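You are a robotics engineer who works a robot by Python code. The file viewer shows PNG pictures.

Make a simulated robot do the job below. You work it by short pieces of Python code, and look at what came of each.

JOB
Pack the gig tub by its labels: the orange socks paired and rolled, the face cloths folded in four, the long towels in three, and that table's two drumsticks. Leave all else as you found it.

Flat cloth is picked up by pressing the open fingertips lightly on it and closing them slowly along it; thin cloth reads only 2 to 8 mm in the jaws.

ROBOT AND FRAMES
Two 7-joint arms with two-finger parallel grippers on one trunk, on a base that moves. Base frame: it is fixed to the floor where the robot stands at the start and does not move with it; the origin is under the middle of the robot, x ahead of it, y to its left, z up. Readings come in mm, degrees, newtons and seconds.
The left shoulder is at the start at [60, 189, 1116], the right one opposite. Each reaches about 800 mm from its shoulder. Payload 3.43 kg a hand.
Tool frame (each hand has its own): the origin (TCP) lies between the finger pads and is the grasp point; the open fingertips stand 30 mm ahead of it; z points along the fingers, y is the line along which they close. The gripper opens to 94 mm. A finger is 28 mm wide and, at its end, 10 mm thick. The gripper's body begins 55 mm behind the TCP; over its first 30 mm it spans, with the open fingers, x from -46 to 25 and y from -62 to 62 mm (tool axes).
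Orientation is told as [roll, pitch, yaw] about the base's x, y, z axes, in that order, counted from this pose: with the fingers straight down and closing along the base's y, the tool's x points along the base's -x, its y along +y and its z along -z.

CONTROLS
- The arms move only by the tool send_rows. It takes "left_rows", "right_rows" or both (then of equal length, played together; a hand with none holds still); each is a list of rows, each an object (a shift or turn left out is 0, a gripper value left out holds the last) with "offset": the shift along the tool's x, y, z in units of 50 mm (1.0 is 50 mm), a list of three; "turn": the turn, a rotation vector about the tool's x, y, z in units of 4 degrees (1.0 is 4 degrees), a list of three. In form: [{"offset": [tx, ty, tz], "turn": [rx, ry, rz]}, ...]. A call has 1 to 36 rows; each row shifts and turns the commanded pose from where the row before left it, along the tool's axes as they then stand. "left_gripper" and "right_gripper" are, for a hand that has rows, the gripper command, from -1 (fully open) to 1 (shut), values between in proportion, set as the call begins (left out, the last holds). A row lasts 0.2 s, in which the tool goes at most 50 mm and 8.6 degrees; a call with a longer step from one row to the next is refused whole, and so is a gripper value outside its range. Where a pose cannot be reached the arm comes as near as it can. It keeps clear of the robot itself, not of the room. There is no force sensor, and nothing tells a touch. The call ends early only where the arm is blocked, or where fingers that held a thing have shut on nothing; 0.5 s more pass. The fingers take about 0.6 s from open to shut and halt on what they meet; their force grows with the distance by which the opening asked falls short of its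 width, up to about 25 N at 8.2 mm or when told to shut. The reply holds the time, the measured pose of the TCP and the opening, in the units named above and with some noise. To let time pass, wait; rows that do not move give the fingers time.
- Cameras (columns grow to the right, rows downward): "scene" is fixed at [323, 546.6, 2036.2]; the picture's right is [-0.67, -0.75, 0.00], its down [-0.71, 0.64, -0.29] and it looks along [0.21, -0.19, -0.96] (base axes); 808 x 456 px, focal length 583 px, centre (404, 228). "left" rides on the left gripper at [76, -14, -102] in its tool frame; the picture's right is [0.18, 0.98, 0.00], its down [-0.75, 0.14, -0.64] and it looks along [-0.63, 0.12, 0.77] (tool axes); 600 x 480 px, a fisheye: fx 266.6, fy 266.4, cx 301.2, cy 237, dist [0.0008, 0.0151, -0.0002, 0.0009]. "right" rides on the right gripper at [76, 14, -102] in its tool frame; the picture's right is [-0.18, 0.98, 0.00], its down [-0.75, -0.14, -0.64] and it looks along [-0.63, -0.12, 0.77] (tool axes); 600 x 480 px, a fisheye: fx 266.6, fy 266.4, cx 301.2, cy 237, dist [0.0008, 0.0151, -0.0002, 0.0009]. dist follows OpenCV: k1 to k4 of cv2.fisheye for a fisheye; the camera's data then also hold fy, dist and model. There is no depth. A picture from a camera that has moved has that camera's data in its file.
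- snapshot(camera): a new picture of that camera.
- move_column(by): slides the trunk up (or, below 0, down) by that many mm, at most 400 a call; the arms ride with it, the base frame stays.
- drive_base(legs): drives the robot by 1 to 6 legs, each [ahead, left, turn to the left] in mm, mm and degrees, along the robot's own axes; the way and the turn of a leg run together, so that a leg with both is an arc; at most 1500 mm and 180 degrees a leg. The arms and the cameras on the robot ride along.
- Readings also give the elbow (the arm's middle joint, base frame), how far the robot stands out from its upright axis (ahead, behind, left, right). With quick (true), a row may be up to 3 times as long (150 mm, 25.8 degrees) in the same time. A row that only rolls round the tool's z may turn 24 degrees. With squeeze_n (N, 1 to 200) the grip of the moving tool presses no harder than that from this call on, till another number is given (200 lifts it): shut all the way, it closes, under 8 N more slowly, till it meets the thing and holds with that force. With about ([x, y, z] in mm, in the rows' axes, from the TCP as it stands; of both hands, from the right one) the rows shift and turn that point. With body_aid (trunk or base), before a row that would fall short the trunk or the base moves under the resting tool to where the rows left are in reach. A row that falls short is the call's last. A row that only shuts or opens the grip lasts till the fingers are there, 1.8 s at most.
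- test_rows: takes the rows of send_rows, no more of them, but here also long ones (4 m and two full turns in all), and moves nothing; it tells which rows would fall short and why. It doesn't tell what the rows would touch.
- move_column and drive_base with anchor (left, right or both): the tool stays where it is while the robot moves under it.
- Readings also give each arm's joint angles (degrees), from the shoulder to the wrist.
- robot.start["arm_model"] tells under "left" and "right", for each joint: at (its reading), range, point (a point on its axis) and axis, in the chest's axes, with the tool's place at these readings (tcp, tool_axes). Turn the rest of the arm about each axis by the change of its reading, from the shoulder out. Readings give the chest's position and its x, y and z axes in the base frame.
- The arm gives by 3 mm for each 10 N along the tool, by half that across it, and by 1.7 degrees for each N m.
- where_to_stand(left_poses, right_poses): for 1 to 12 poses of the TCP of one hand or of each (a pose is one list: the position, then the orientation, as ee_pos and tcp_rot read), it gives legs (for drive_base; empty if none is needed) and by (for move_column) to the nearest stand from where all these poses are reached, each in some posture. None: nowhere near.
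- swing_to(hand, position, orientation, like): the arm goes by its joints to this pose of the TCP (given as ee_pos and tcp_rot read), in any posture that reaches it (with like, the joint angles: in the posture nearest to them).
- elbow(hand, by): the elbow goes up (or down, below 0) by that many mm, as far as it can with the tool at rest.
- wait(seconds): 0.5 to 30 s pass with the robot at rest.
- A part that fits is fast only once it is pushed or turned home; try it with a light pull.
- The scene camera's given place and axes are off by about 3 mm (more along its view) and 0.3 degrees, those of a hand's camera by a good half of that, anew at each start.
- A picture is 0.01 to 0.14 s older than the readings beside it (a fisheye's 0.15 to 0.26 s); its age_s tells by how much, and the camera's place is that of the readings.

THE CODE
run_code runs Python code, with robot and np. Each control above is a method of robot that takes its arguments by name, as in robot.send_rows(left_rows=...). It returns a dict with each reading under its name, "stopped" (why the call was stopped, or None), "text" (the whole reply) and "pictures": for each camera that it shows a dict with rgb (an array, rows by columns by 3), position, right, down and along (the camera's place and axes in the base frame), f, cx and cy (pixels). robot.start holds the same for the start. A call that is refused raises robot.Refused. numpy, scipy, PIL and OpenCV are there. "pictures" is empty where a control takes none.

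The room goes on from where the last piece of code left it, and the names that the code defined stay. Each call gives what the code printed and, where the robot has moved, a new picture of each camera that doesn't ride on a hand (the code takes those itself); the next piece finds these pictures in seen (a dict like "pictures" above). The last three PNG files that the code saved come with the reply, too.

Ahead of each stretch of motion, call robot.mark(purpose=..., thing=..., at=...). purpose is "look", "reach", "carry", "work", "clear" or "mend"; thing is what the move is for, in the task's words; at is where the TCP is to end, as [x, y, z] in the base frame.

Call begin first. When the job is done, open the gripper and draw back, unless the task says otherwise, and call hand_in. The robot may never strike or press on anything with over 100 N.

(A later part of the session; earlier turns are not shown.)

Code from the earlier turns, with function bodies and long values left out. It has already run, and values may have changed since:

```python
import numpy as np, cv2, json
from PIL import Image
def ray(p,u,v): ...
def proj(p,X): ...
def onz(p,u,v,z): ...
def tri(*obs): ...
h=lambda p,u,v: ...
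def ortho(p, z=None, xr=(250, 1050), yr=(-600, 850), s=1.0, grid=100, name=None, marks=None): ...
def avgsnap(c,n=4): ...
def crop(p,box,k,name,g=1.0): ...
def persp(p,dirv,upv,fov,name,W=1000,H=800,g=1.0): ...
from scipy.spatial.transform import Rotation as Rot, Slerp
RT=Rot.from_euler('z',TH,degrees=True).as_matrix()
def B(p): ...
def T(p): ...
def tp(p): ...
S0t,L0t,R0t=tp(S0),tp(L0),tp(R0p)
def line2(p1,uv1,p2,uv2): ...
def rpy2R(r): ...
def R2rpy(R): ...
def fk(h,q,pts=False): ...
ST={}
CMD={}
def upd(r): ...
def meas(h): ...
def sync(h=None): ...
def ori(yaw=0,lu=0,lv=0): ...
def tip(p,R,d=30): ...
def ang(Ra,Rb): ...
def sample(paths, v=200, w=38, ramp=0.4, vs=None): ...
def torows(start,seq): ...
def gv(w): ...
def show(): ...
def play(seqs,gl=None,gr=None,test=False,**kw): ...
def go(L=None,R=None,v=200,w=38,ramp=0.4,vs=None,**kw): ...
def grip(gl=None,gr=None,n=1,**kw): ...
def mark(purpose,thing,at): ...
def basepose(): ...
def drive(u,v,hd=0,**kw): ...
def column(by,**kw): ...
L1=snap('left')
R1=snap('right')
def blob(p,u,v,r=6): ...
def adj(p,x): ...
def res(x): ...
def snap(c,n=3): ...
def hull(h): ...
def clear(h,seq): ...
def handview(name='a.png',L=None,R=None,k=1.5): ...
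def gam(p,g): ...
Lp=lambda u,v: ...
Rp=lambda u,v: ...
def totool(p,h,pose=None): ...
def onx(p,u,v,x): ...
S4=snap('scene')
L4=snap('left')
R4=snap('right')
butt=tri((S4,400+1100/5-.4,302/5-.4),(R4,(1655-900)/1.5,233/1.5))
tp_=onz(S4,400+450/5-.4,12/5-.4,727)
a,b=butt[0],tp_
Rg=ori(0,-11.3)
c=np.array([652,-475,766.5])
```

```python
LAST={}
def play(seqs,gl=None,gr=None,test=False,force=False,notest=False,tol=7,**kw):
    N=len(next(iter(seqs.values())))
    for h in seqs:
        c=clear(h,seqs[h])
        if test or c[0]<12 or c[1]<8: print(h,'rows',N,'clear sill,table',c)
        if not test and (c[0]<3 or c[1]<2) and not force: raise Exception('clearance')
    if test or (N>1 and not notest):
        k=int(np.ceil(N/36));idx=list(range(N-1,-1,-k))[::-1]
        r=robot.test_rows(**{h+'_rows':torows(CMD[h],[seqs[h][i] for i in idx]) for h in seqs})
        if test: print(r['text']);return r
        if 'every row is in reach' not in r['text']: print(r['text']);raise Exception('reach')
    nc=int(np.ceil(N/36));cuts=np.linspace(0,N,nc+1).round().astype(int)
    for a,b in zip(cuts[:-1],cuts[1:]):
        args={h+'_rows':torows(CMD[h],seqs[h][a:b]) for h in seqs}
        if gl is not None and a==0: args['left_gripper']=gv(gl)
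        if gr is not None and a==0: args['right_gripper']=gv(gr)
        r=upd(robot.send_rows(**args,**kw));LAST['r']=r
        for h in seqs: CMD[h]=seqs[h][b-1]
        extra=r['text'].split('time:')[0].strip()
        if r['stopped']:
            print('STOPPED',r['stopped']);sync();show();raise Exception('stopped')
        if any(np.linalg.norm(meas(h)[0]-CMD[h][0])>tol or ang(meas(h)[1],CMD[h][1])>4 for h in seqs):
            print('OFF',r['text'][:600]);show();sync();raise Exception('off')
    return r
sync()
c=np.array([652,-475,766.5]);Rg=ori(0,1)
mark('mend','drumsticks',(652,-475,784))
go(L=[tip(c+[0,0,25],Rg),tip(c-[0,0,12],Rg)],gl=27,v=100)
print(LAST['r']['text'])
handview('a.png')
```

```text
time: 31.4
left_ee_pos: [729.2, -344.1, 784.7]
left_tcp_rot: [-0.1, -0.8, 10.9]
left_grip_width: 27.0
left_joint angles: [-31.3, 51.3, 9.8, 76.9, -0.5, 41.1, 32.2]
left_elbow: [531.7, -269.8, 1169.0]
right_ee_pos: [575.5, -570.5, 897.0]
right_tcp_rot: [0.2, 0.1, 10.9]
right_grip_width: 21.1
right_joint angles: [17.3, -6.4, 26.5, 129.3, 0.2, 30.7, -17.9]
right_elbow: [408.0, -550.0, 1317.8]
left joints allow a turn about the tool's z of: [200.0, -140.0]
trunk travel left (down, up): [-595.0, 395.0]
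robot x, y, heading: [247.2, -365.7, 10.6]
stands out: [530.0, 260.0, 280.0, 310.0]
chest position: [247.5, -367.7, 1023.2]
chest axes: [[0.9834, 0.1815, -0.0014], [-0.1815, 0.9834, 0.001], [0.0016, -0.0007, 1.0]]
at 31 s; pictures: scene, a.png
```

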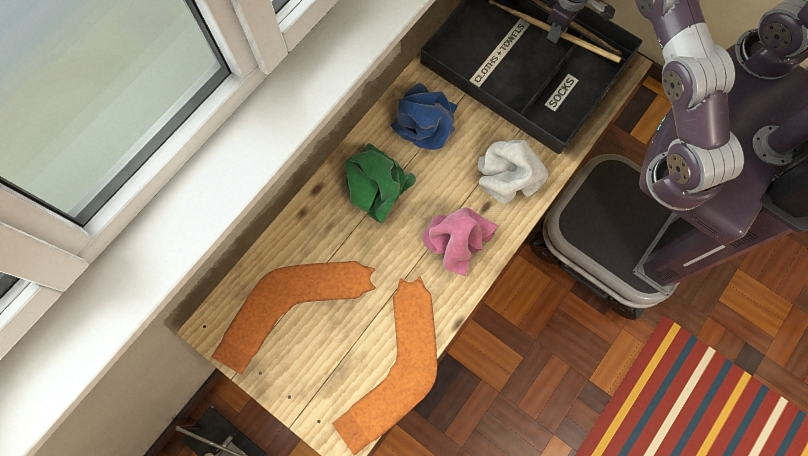

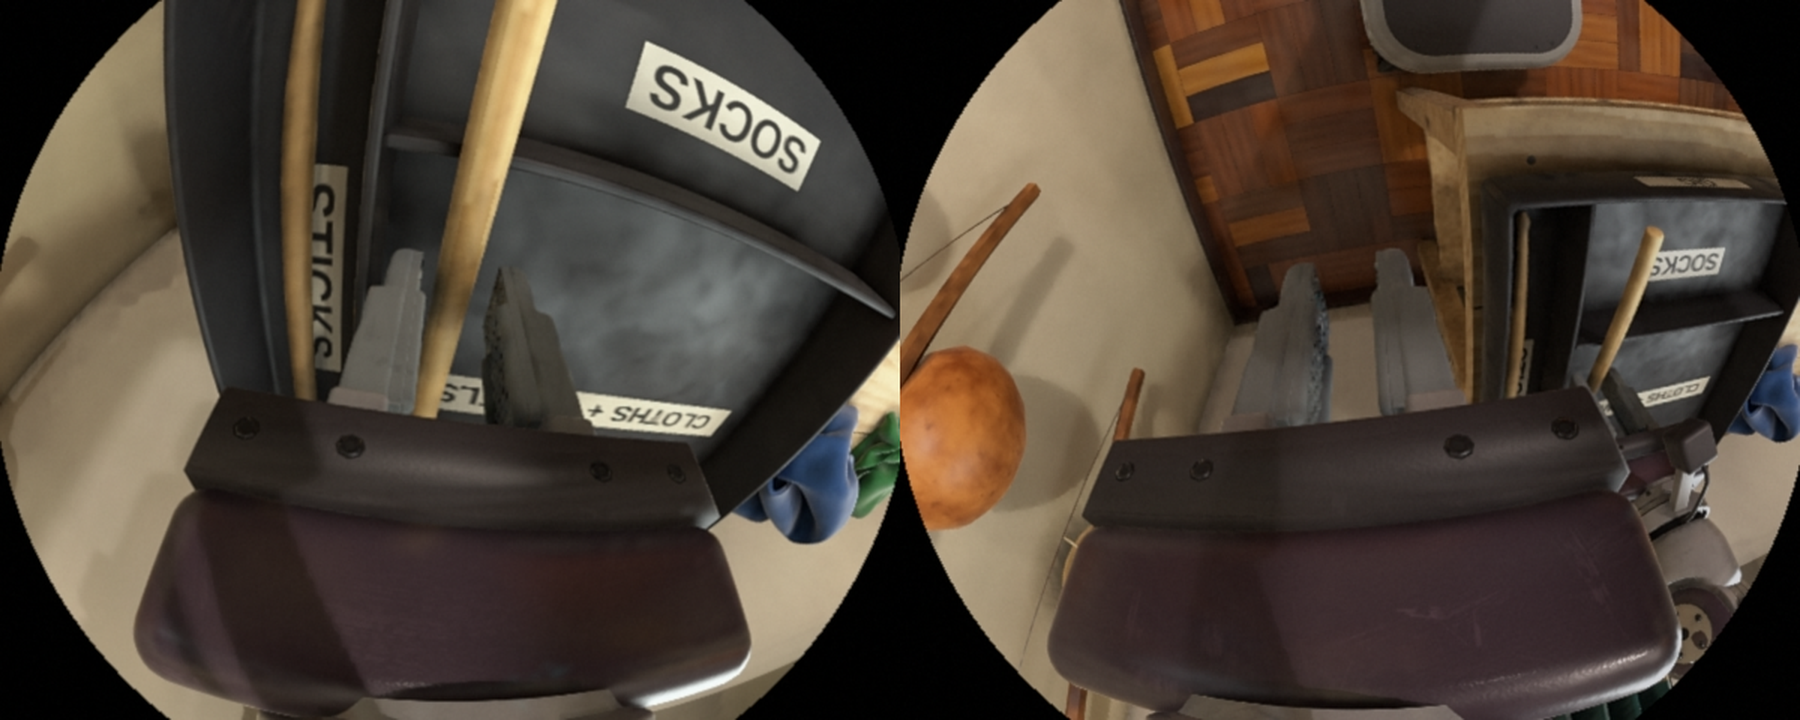

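```python
grip(gl=0,squeeze_n=25);print(ST['left_grip_width'])
mark('mend','drumsticks',(660,-535,769))
go(L=[tip((656,-475,790),ori(0,10)),tip((666,-533,792),ori(0,11))],v=80,w=20)
L4=snap('left');S4=snap('scene');R4=snap('right')
print('butt',)
ortho(gam(L4,.55),z=772,xr=(520,800),yr=(-620,-440),s=3.5,grid=20,name='a.png')
handview('b.png',gam(L4,.7),R4);show()
```

```text
12.7
butt
left [ 660.8 -533.2  821.7] z [ 0.19  0.   -0.98] y [-0.  1.  0.] w 12.7 err [ 0.5 -0.2  0.3] 0.2 q [-39.0, 49.0, 8.0, 74.0, -11.0, 41.0, 47.0]
right [ 458.5 -668.3  897. ] z [-0.  0. -1.] y [-0.  1.  0.] w 21.1 err [ 0.1 -0.   0. ] 0.0 q [17.0, -7.0, 26.0, 129.0, 0.0, 32.0, -18.0]
base [ 174. -406.] -0.2 chest z 1015.9 t 34.0
at 34 s; pictures: scene, a.png, b.png
```

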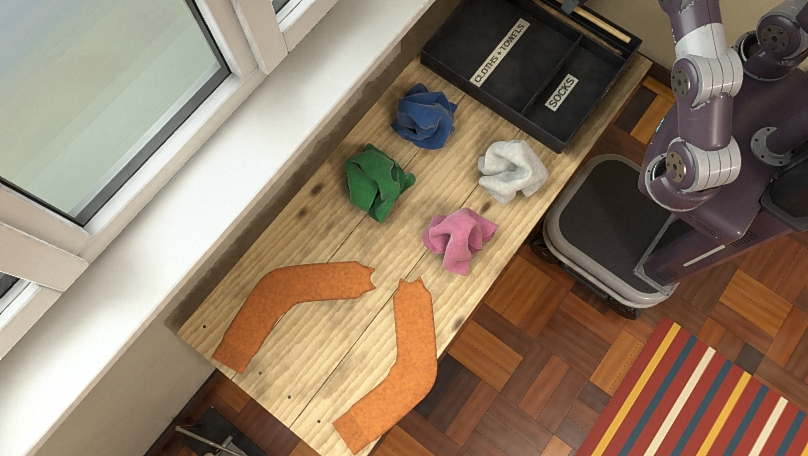

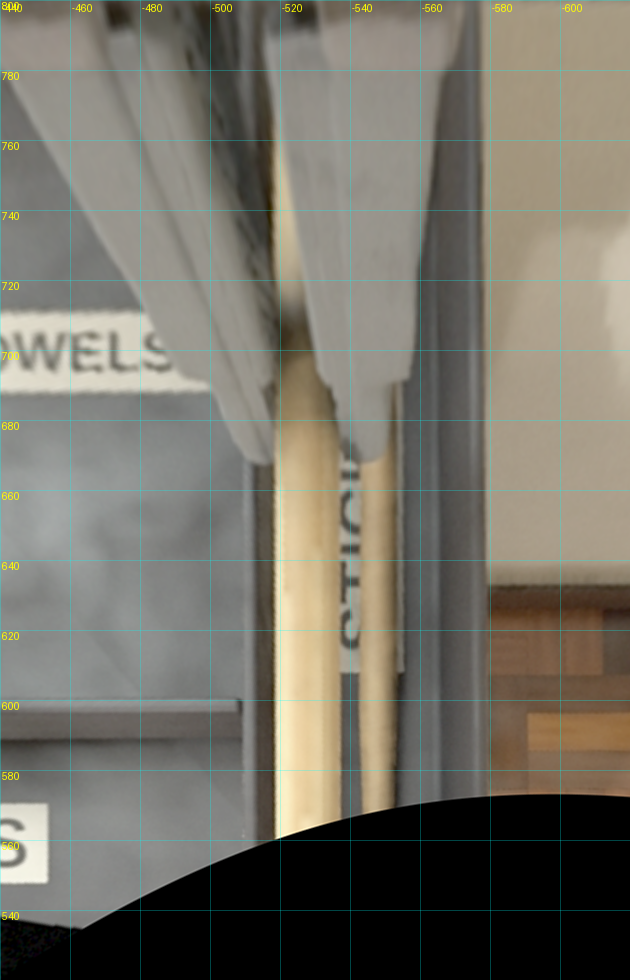

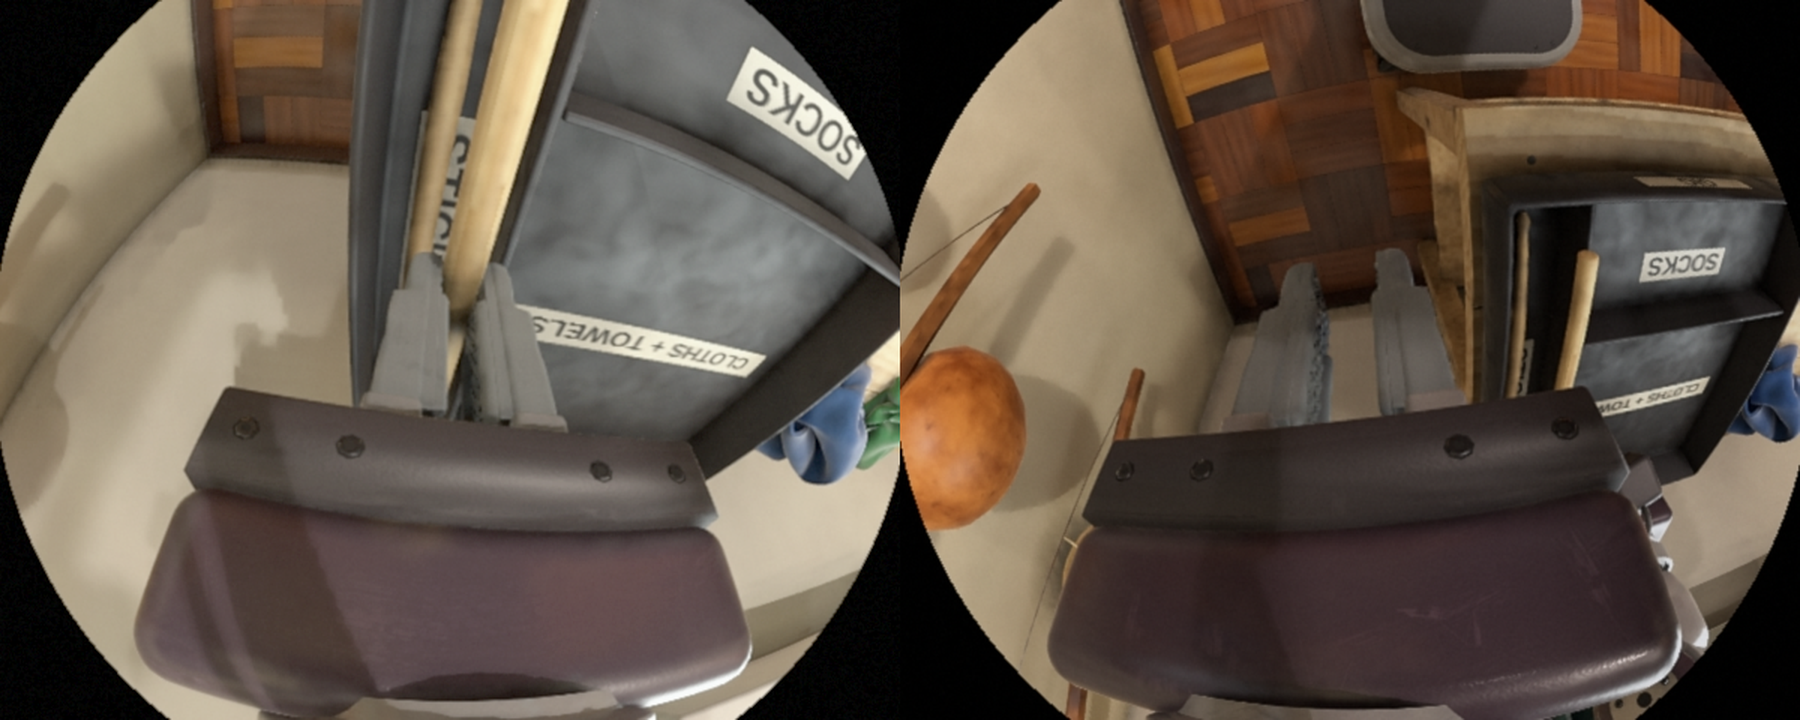

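```python
print('butt',tri((S4,629,39.5),(R4,(1588-900)/1.5,254/1.5)))
mark('mend','drumsticks',(664,-538,771))
go(L=[tip((668,-538,770),ori(0,9)),tip((669,-538,741),ori(0,7))],v=70,w=20)
mark('clear','drumsticks',(600,-300,900))
grip(gl=20)
go(L=[tip((664,-537,805),ori(0,7))],v=150)
handview('b.png');show()
```

```text
butt (array([ 489.6, -536.2,  808.7]), [1.3, 1.3])
left [ 660.4 -537.   835.2] z [ 0.12  0.   -0.99] y [-0.  1.  0.] w 19.8 err [0.  0.  0.4] 0.1 q [-38.0, 50.0, 6.0, 70.0, -6.0, 48.0, 42.0]
right [ 458.4 -668.3  896.9] z [-0.  0. -1.] y [-0.  1.  0.] w 21.1 err [-0.  -0.1 -0.1] 0.0 q [17.0, -7.0, 26.0, 129.0, 0.0, 32.0, -18.0]
base [ 174. -406.] -0.2 chest z 1015.9 t 38.0
at 38 s; pictures: scene, b.png
```

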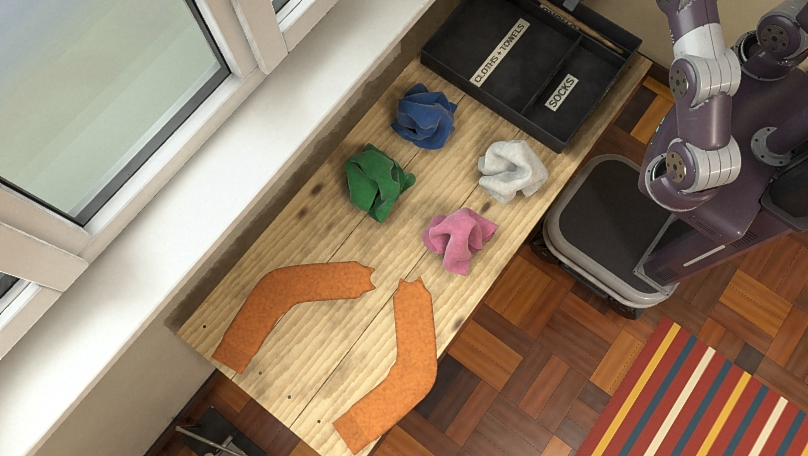

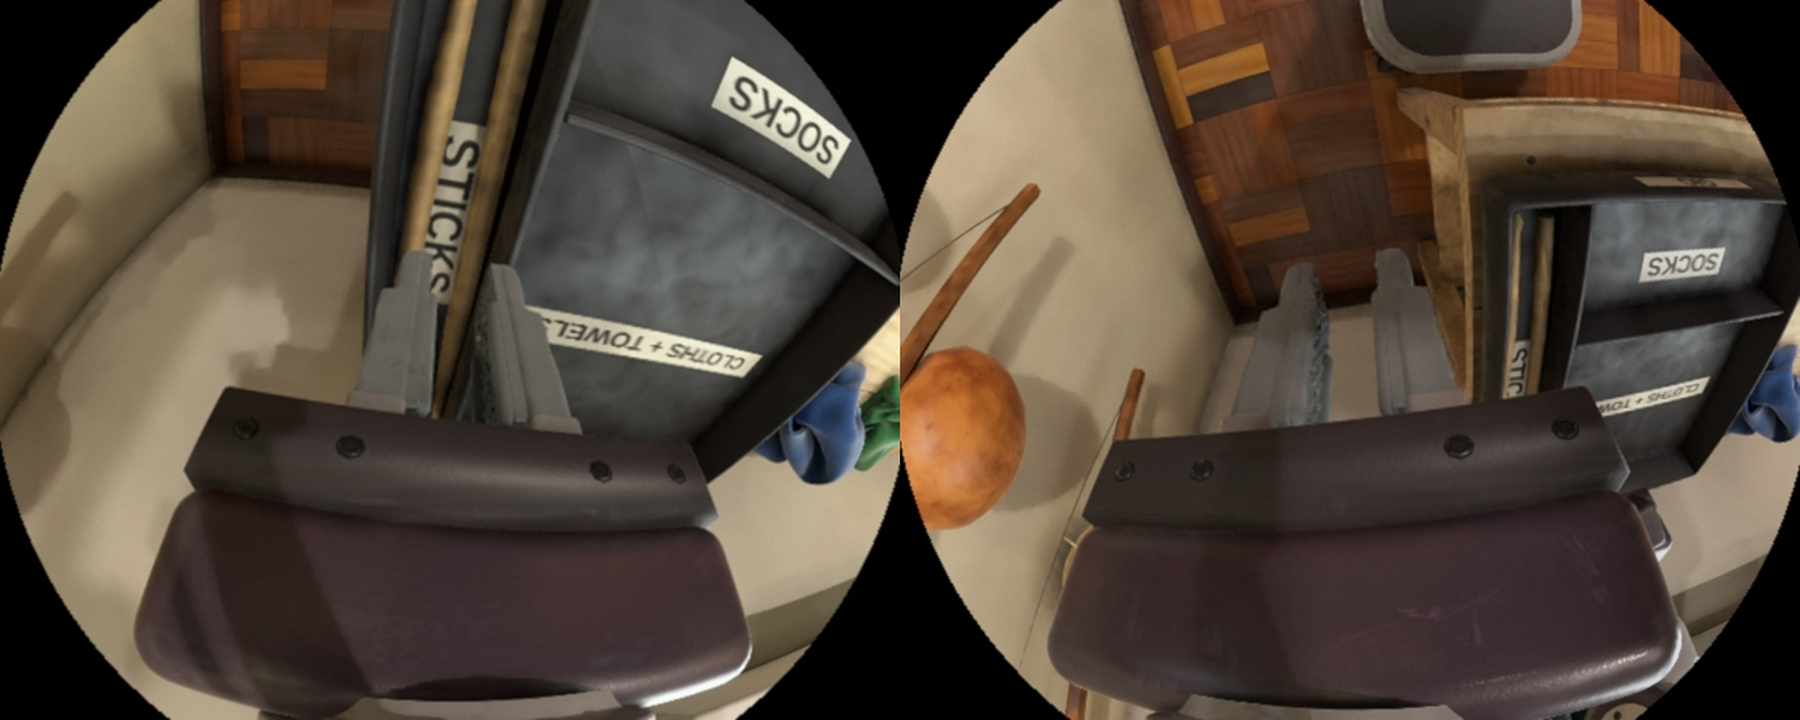

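```python
def chest():
    return T(ST['chest position']), RT.T@np.array(ST['chest axes']).T
def fkw(h,q):
    c,A=chest();p,R=fk(h,q);return c+A@p,A@R
for h in('left','right'):
    p,R=fkw(h,ST[h+'_joint angles']);print(h,(p-meas(h)[0]).round(1),round(ang(R,meas(h)[1]),2))
def rz(a): return Rot.from_euler('z',a,degrees=True).as_matrix()
def troll(h,q,angs):
    p,R=fkw(h,q);seq=[(p,R)];a=0
    for x in angs: a+=x;seq.append((p,R@rz(a)))
    r=robot.test_rows(**{h+'_rows':torows(CMD[h],seq)});print(q,p.round(),R[:,2].round(2),angs[0],r['text'])
troll('right',[17,10,40,130,0,0,-18],[30]*14)
troll('right',[17,10,40,130,0,0,-18],[-30]*14)
troll('right',[0,10,10,70,0,0,0],[30]*14)
troll('right',[0,10,10,70,0,0,0],[-30]*14)
```

```text
left [-9.9 -1.5  4.5] 0.75
right [-11.   -1.3   1.6] 0.61
[17, 10, 40, 130, 0, 0, -18] [ 420. -659.  773.] [ 0.01  0.   -1.  ] 30 right hand would fall short: row 1, 2, 3, 4, 5, 6, 7, 14, 15 (row 1: the arm would meet the robot's body; short by 26.0 mm and 0.0 degrees; another posture of the arm reaches the last pose; with body_aid the robot looks for a place from which the rows are in reach)
[17, 10, 40, 130, 0, 0, -18] [ 420. -659.  773.] [ 0.01  0.   -1.  ] -30 right hand would fall short: row 1, 12, 13, 14, 15 (row 1: the arm would meet the robot's body; short by 26.0 mm and 0.0 degrees; another posture of the arm reaches the last pose; with body_aid the robot looks for a place from which the rows are in reach)
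[0, 10, 10, 70, 0, 0, 0] [ 807. -603. 1349.] [ 1.   -0.01  0.01] 30 right hand would fall short: row 13, 14, 15 (row 13: joint 5, 7 at its end (1 is at the shoulder); short by 0.0 mm and 24.0 degrees; another posture of the arm reaches the last pose; with body_aid the robot looks for a place from which the rows are in reach)
[0, 10, 10, 70, 0, 0, 0] [ 807. -603. 1349.] [ 1.   -0.01  0.01] -30 right hand would fall short: row 7, 13, 14, 15 (row 7: joint 7 at its end (1 is at the shoulder); short by 1.0 mm and 7.0 degrees; another posture of the arm reaches the last pose; with body_aid the robot looks for a place from which the rows are in reach)
at 38 s; pictures: scene
```

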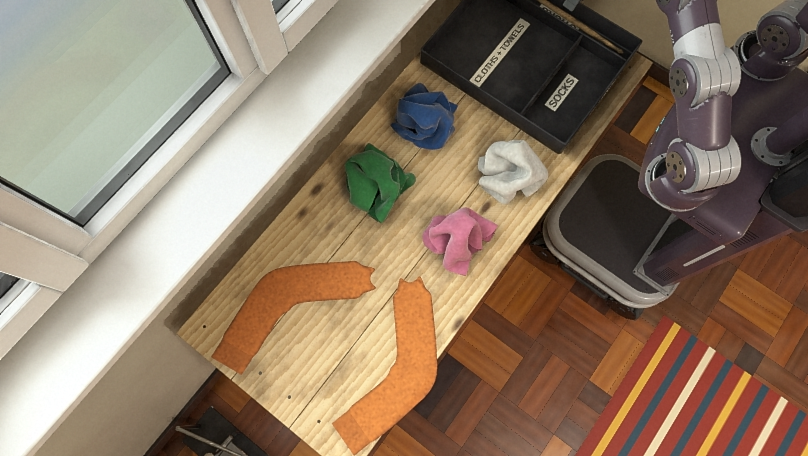

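```python
ims=[]
for z in (450,550,650):
    ims.append(np.vstack([ortho(p,z=z,xr=(0,600),yr=(600,1200),s=0.8) for p in (L0t,L1)]))
Image.fromarray(np.hstack(ims)).save('a.png')
```

```text
at 38 s; pictures: a.png
```

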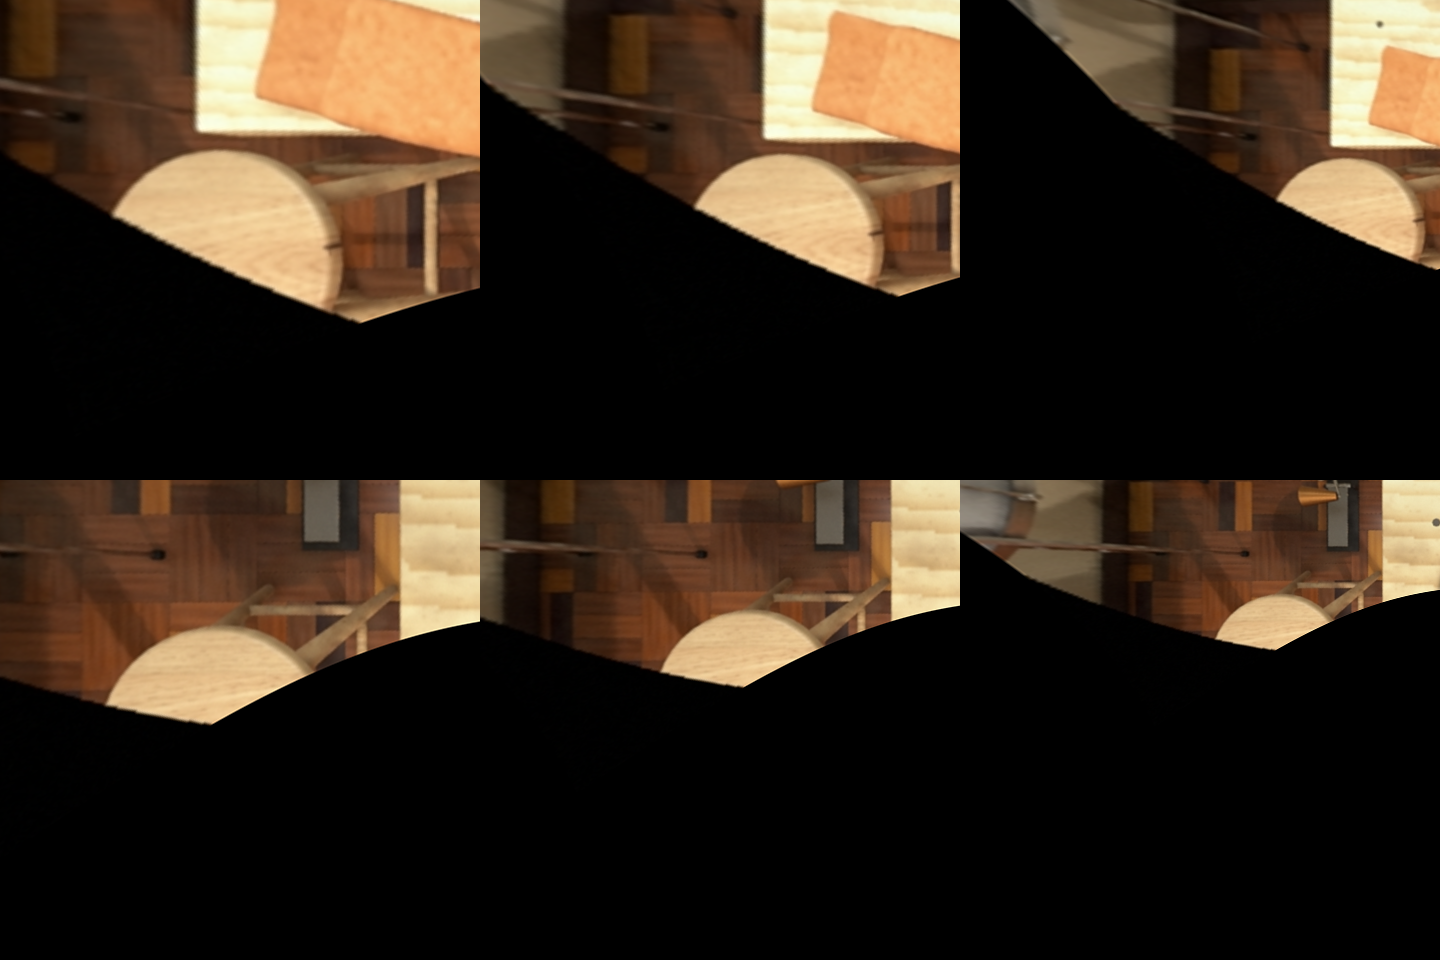

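```python
dv=350+406
PA1=np.array([479.,574]);PA2=np.array([540.,312])
yawL=-77;yawR=103
mark('reach','orange socks',(479,574,790))
go(L=[tip((600,-380,850),ori(-30)),tip((PA1[0],PA1[1]-dv,850),ori(yawL))],R=[tip((480,-600,860),ori(40)),tip((PA2[0],PA2[1]-dv,850),ori(yawR))],gl=36,gr=36,v=220,w=42)
drive(175,350,0)
go(L=[tip((*PA1,760),ori(yawL))],R=[tip((*PA2,760),ori(yawR))])
show()
L5=snap('left');R5=snap('right')
handview('a.png',L5,R5)
ortho(L5,z=722,xr=(400,580),yr=(480,680),s=4,grid=20,name='b.png',marks=[PA1])
ortho(R5,z=722,xr=(460,640),yr=(200,400),s=4,grid=20,name='c.png',marks=[PA2])
```

```text
left [479.1 574.7 789.3] z [-0.  0. -1.] y [ 0.97  0.23 -0.  ] w 35.8 err [ 0.1  0.7 -0.7] 0.3 q [1.0, 11.0, 37.0, 123.0, -1.0, 9.0, -78.0]
right [539.5 312.1 790. ] z [ 0. -0. -1.] y [-0.97 -0.23 -0.  ] w 36.0 err [-0.5  0.1  0. ] 0.2 q [-22.0, 22.0, 29.0, 109.0, -0.0, 20.0, -81.0]
base [171. 375.] 0.7 chest z 1019.3 t 47.7
at 48 s; pictures: scene, a.png, b.png, c.png
```

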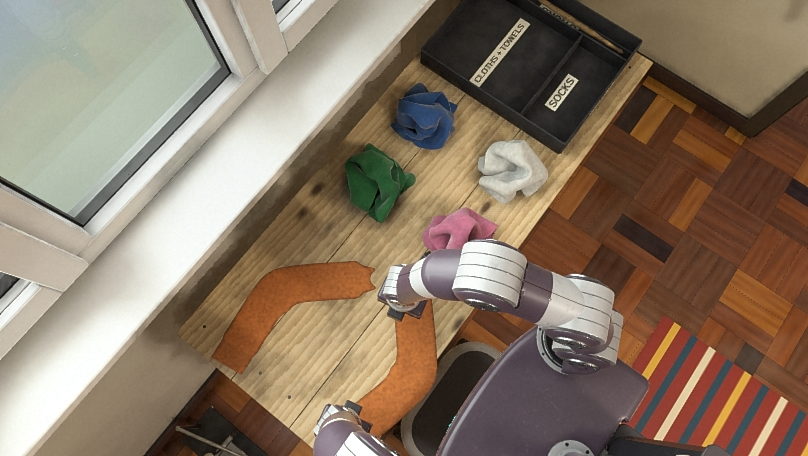

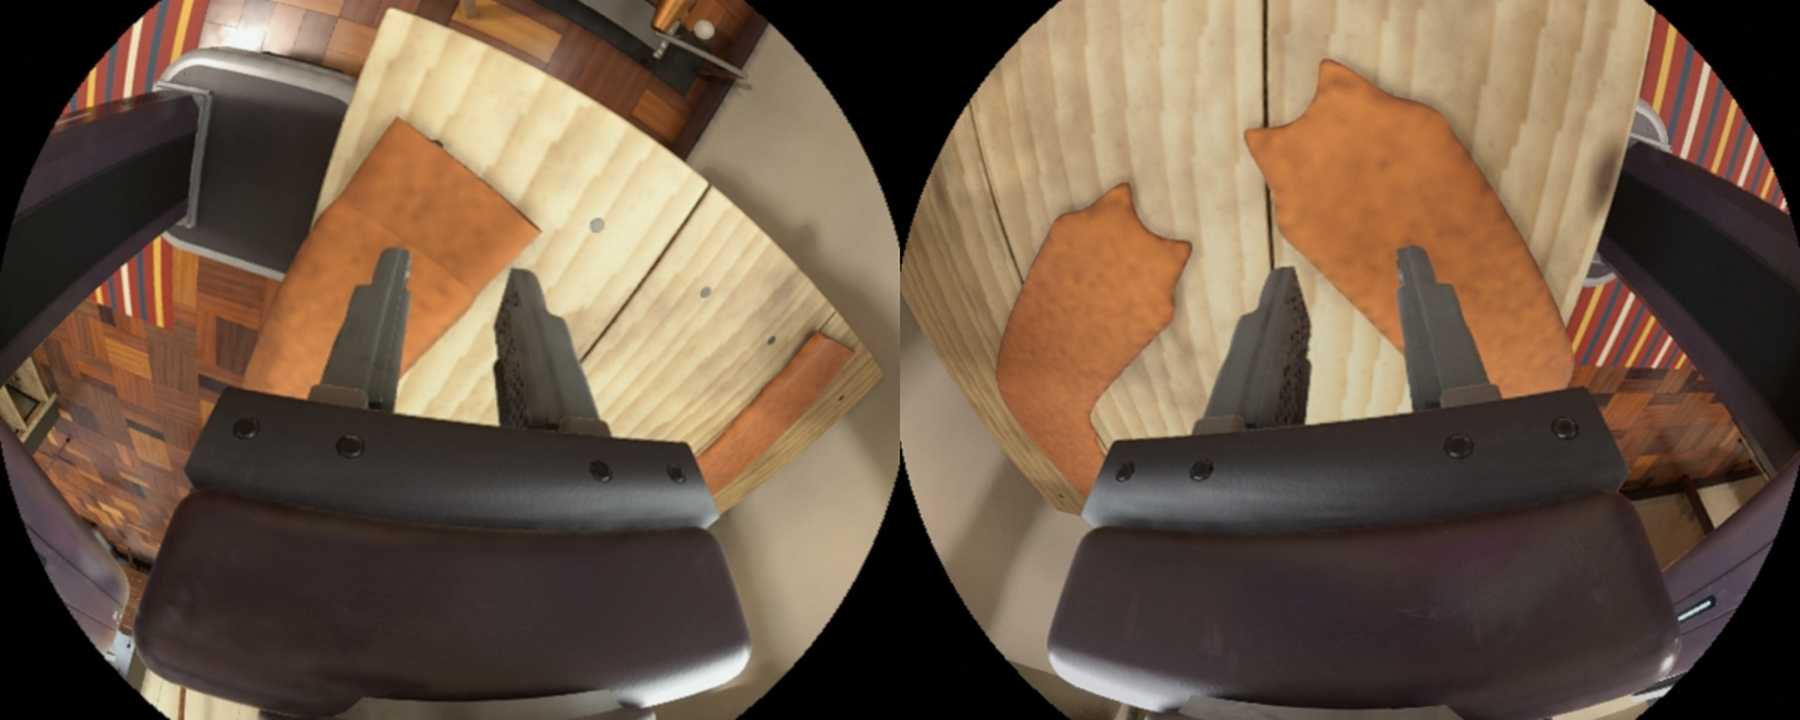

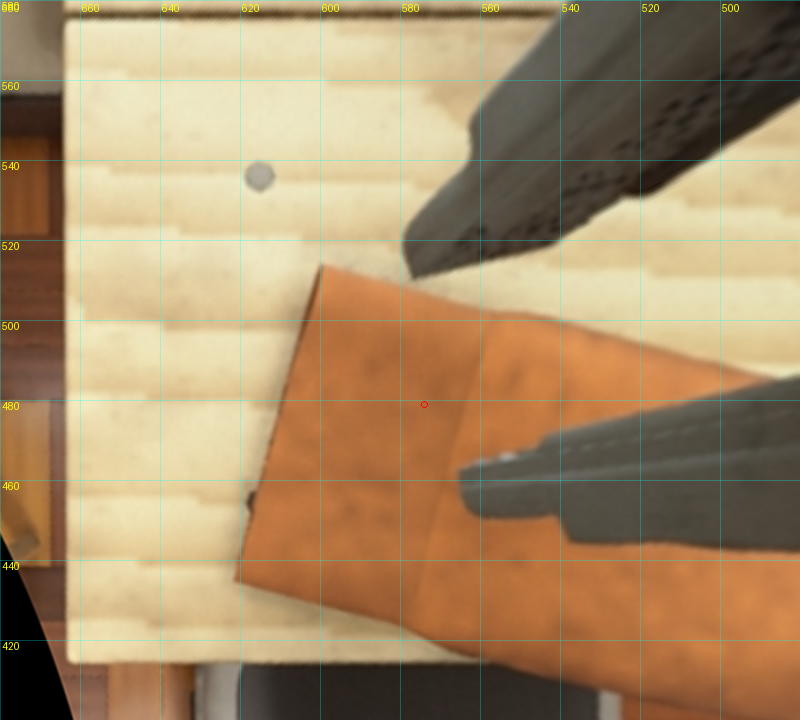

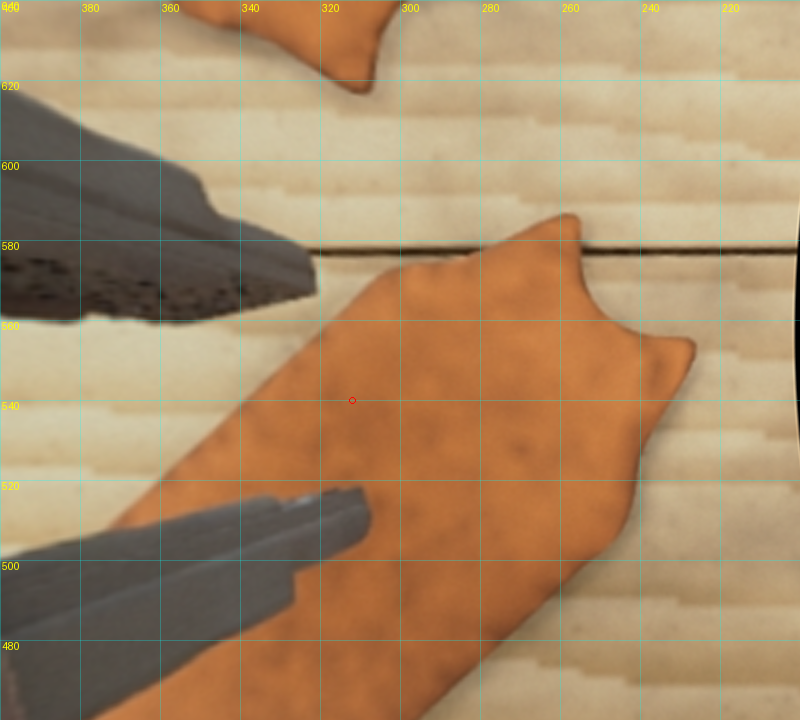

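```python
from scipy.ndimage import gaussian_filter
def patch(p,c,z,r=15,s=1.5):
    im=ortho(p,z=z,xr=(c[0]-r,c[0]+r),yr=(c[1]-r,c[1]+r),s=s).astype(float).mean(2)
    im=gaussian_filter(im,1)-gaussian_filter(im,8);return im/ (np.linalg.norm(im)+1e-9)
def sweep(p,q,c,zs=np.arange(705,745,.5),r=15):
    sc=[(patch(p,c,z,r)*patch(q,c,z,r)).sum() for z in zs];i=int(np.argmax(sc));return float(zs[i]),round(float(sc[i]),2)
for n,c in dict(cuff=(470,590),leg=(450,575),nail=(536,613),wood=(540,630),wood2=(480,640)).items(): print('L',n,sweep(L5,L0t,c),sweep(L5,L1,c))
for n,c in dict(toe=(540,280),toe2=(510,280),wood=(480,230),wood2=(600,230),B=(680,320)).items(): print('R',n,sweep(R5,R1,c),sweep(R5,R0t,c))
crop(L5,(200,40,420,220),6,'a.png');crop(R5,(40,20,420,260),4,'b.png')
```

```text
L cuff (721.5, 0.56) (726.0, 0.16)
L leg (744.5, 0.32) (705.0, 0.0)
L nail (744.5, 0.65) (719.5, 0.74)
L wood (718.0, 0.54) (719.0, 0.78)
L wood2 (710.5, 0.66) (719.0, 0.2)
R toe (720.5, 0.88) (720.0, 0.79)
R toe2 (721.5, 0.87) (721.5, 0.71)
R wood (718.5, 0.73) (718.0, 0.36)
R wood2 (714.0, 0.98) (713.5, 0.85)
R B (720.5, 0.86) (719.0, 0.57)
at 48 s; pictures: a.png, b.png
```

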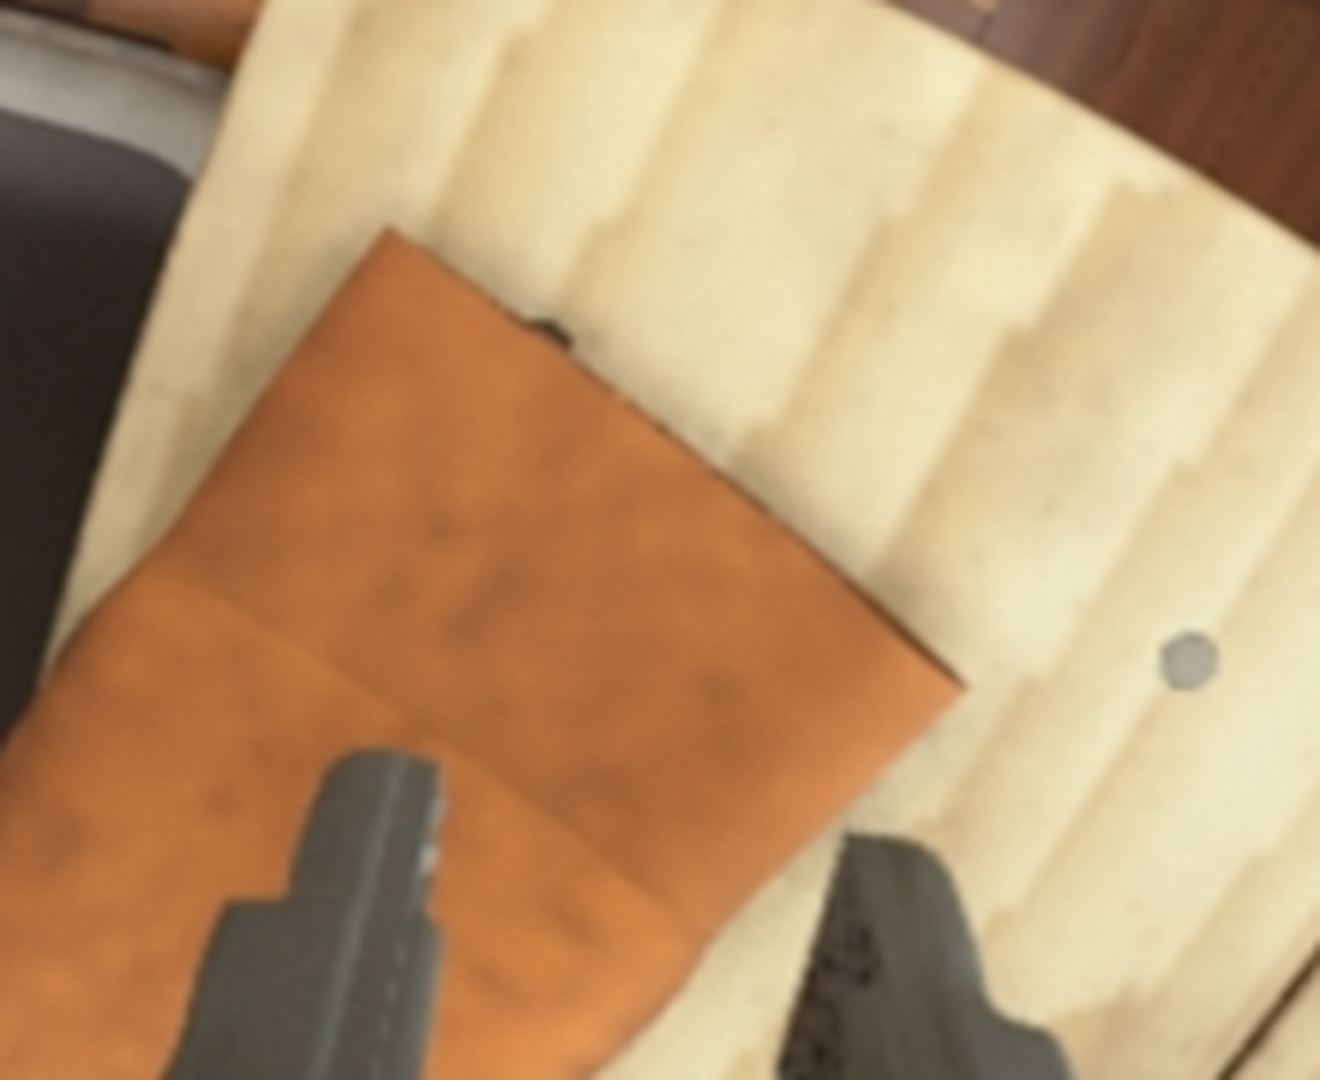

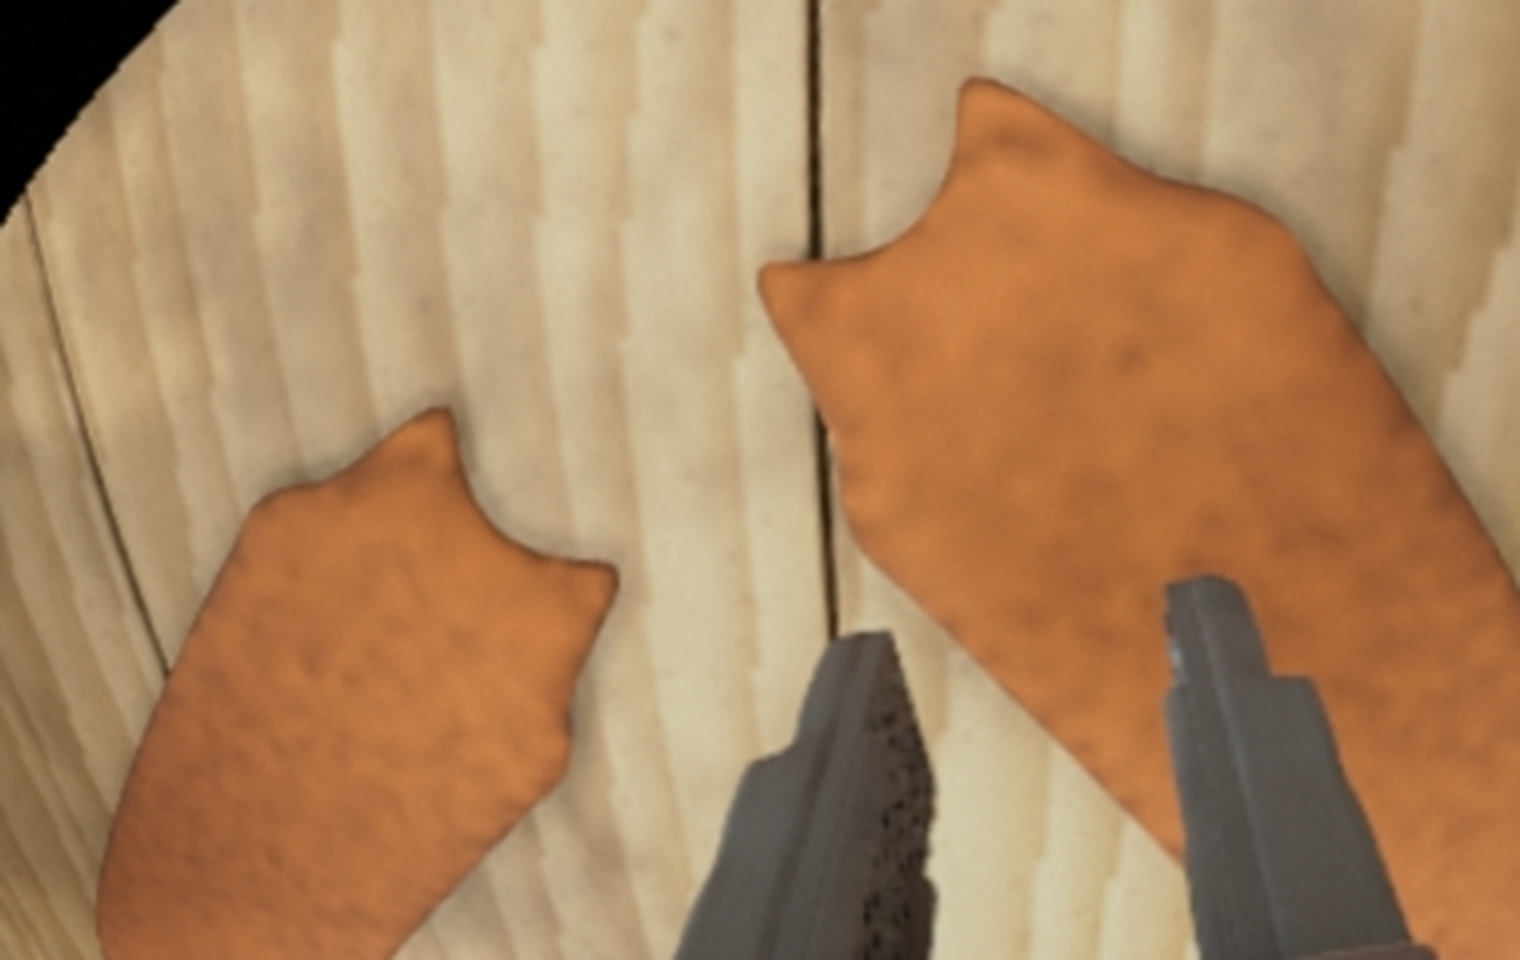

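```python
PA1=np.array([481.,574]);PA2=np.array([545.,303])
mark('reach','orange socks',(481,574,750))
go(L=[tip((*PA1,730),ori(yawL)),tip((*PA1,720),ori(yawL))],R=[tip((*PA2,730),ori(yawR)),tip((*PA2,720.5),ori(yawR))],vs=[80,25])
show();handview('a.png')
```

```text
left [481.1 574.3 751.1] z [-0.  0. -1.] y [ 0.97  0.23 -0.  ] w 35.8 err [0.1 0.3 1.1] 0.3 q [1.0, 16.0, 43.0, 117.0, -1.0, 4.0, -77.0]
right [545.1 303.1 751.5] z [-0. -0. -1.] y [-0.97 -0.23  0.  ] w 36.1 err [0.1 0.1 1. ] 0.2 q [-20.0, 29.0, 29.0, 107.0, -0.0, 14.0, -83.0]
base [171. 375.] 0.7 chest z 1018.0 t 49.4
at 49 s; pictures: scene, a.png
```

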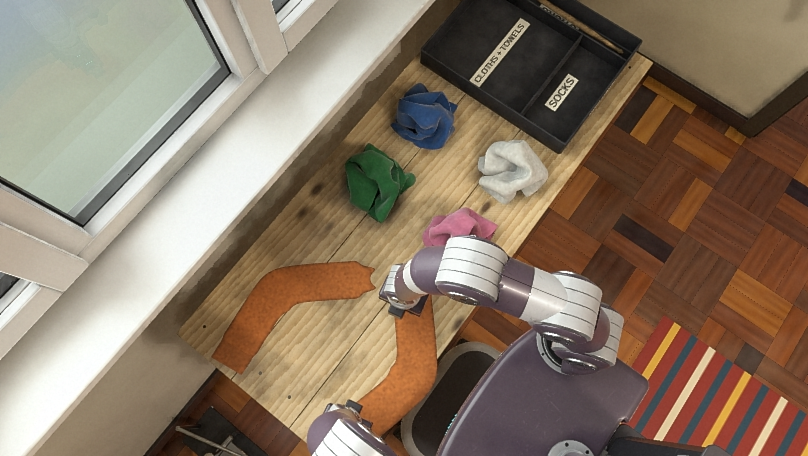

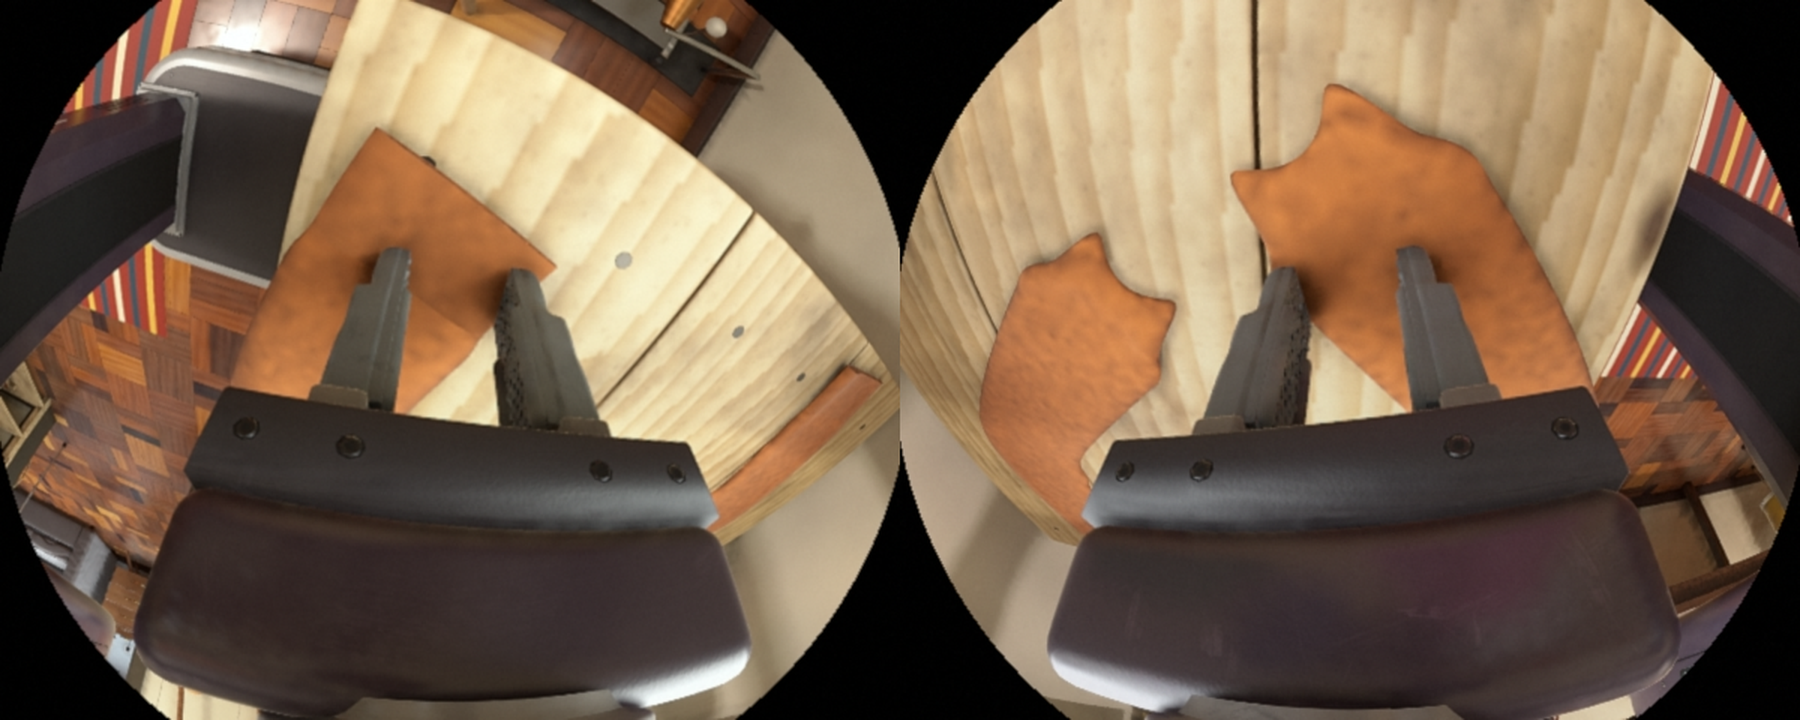

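```python
grip(0,0,squeeze_n=25)
show();handview('a.png')
```

```text
left [481.3 574.1 750.9] z [-0. -0. -1.] y [ 0.97  0.22 -0.  ] w 3.6 err [0.3 0.1 0.9] 0.2 q [1.0, 16.0, 43.0, 117.0, 0.0, 4.0, -79.0]
right [545.  302.8 751.7] z [-0.  0. -1.] y [-0.97 -0.23  0.  ] w 3.6 err [ 0.  -0.2  1.2] 0.2 q [-20.0, 29.0, 29.0, 107.0, 0.0, 14.0, -84.0]
base [171. 375.] 0.7 chest z 1018.1 t 50.9
at 54 s; pictures: scene, a.png
```

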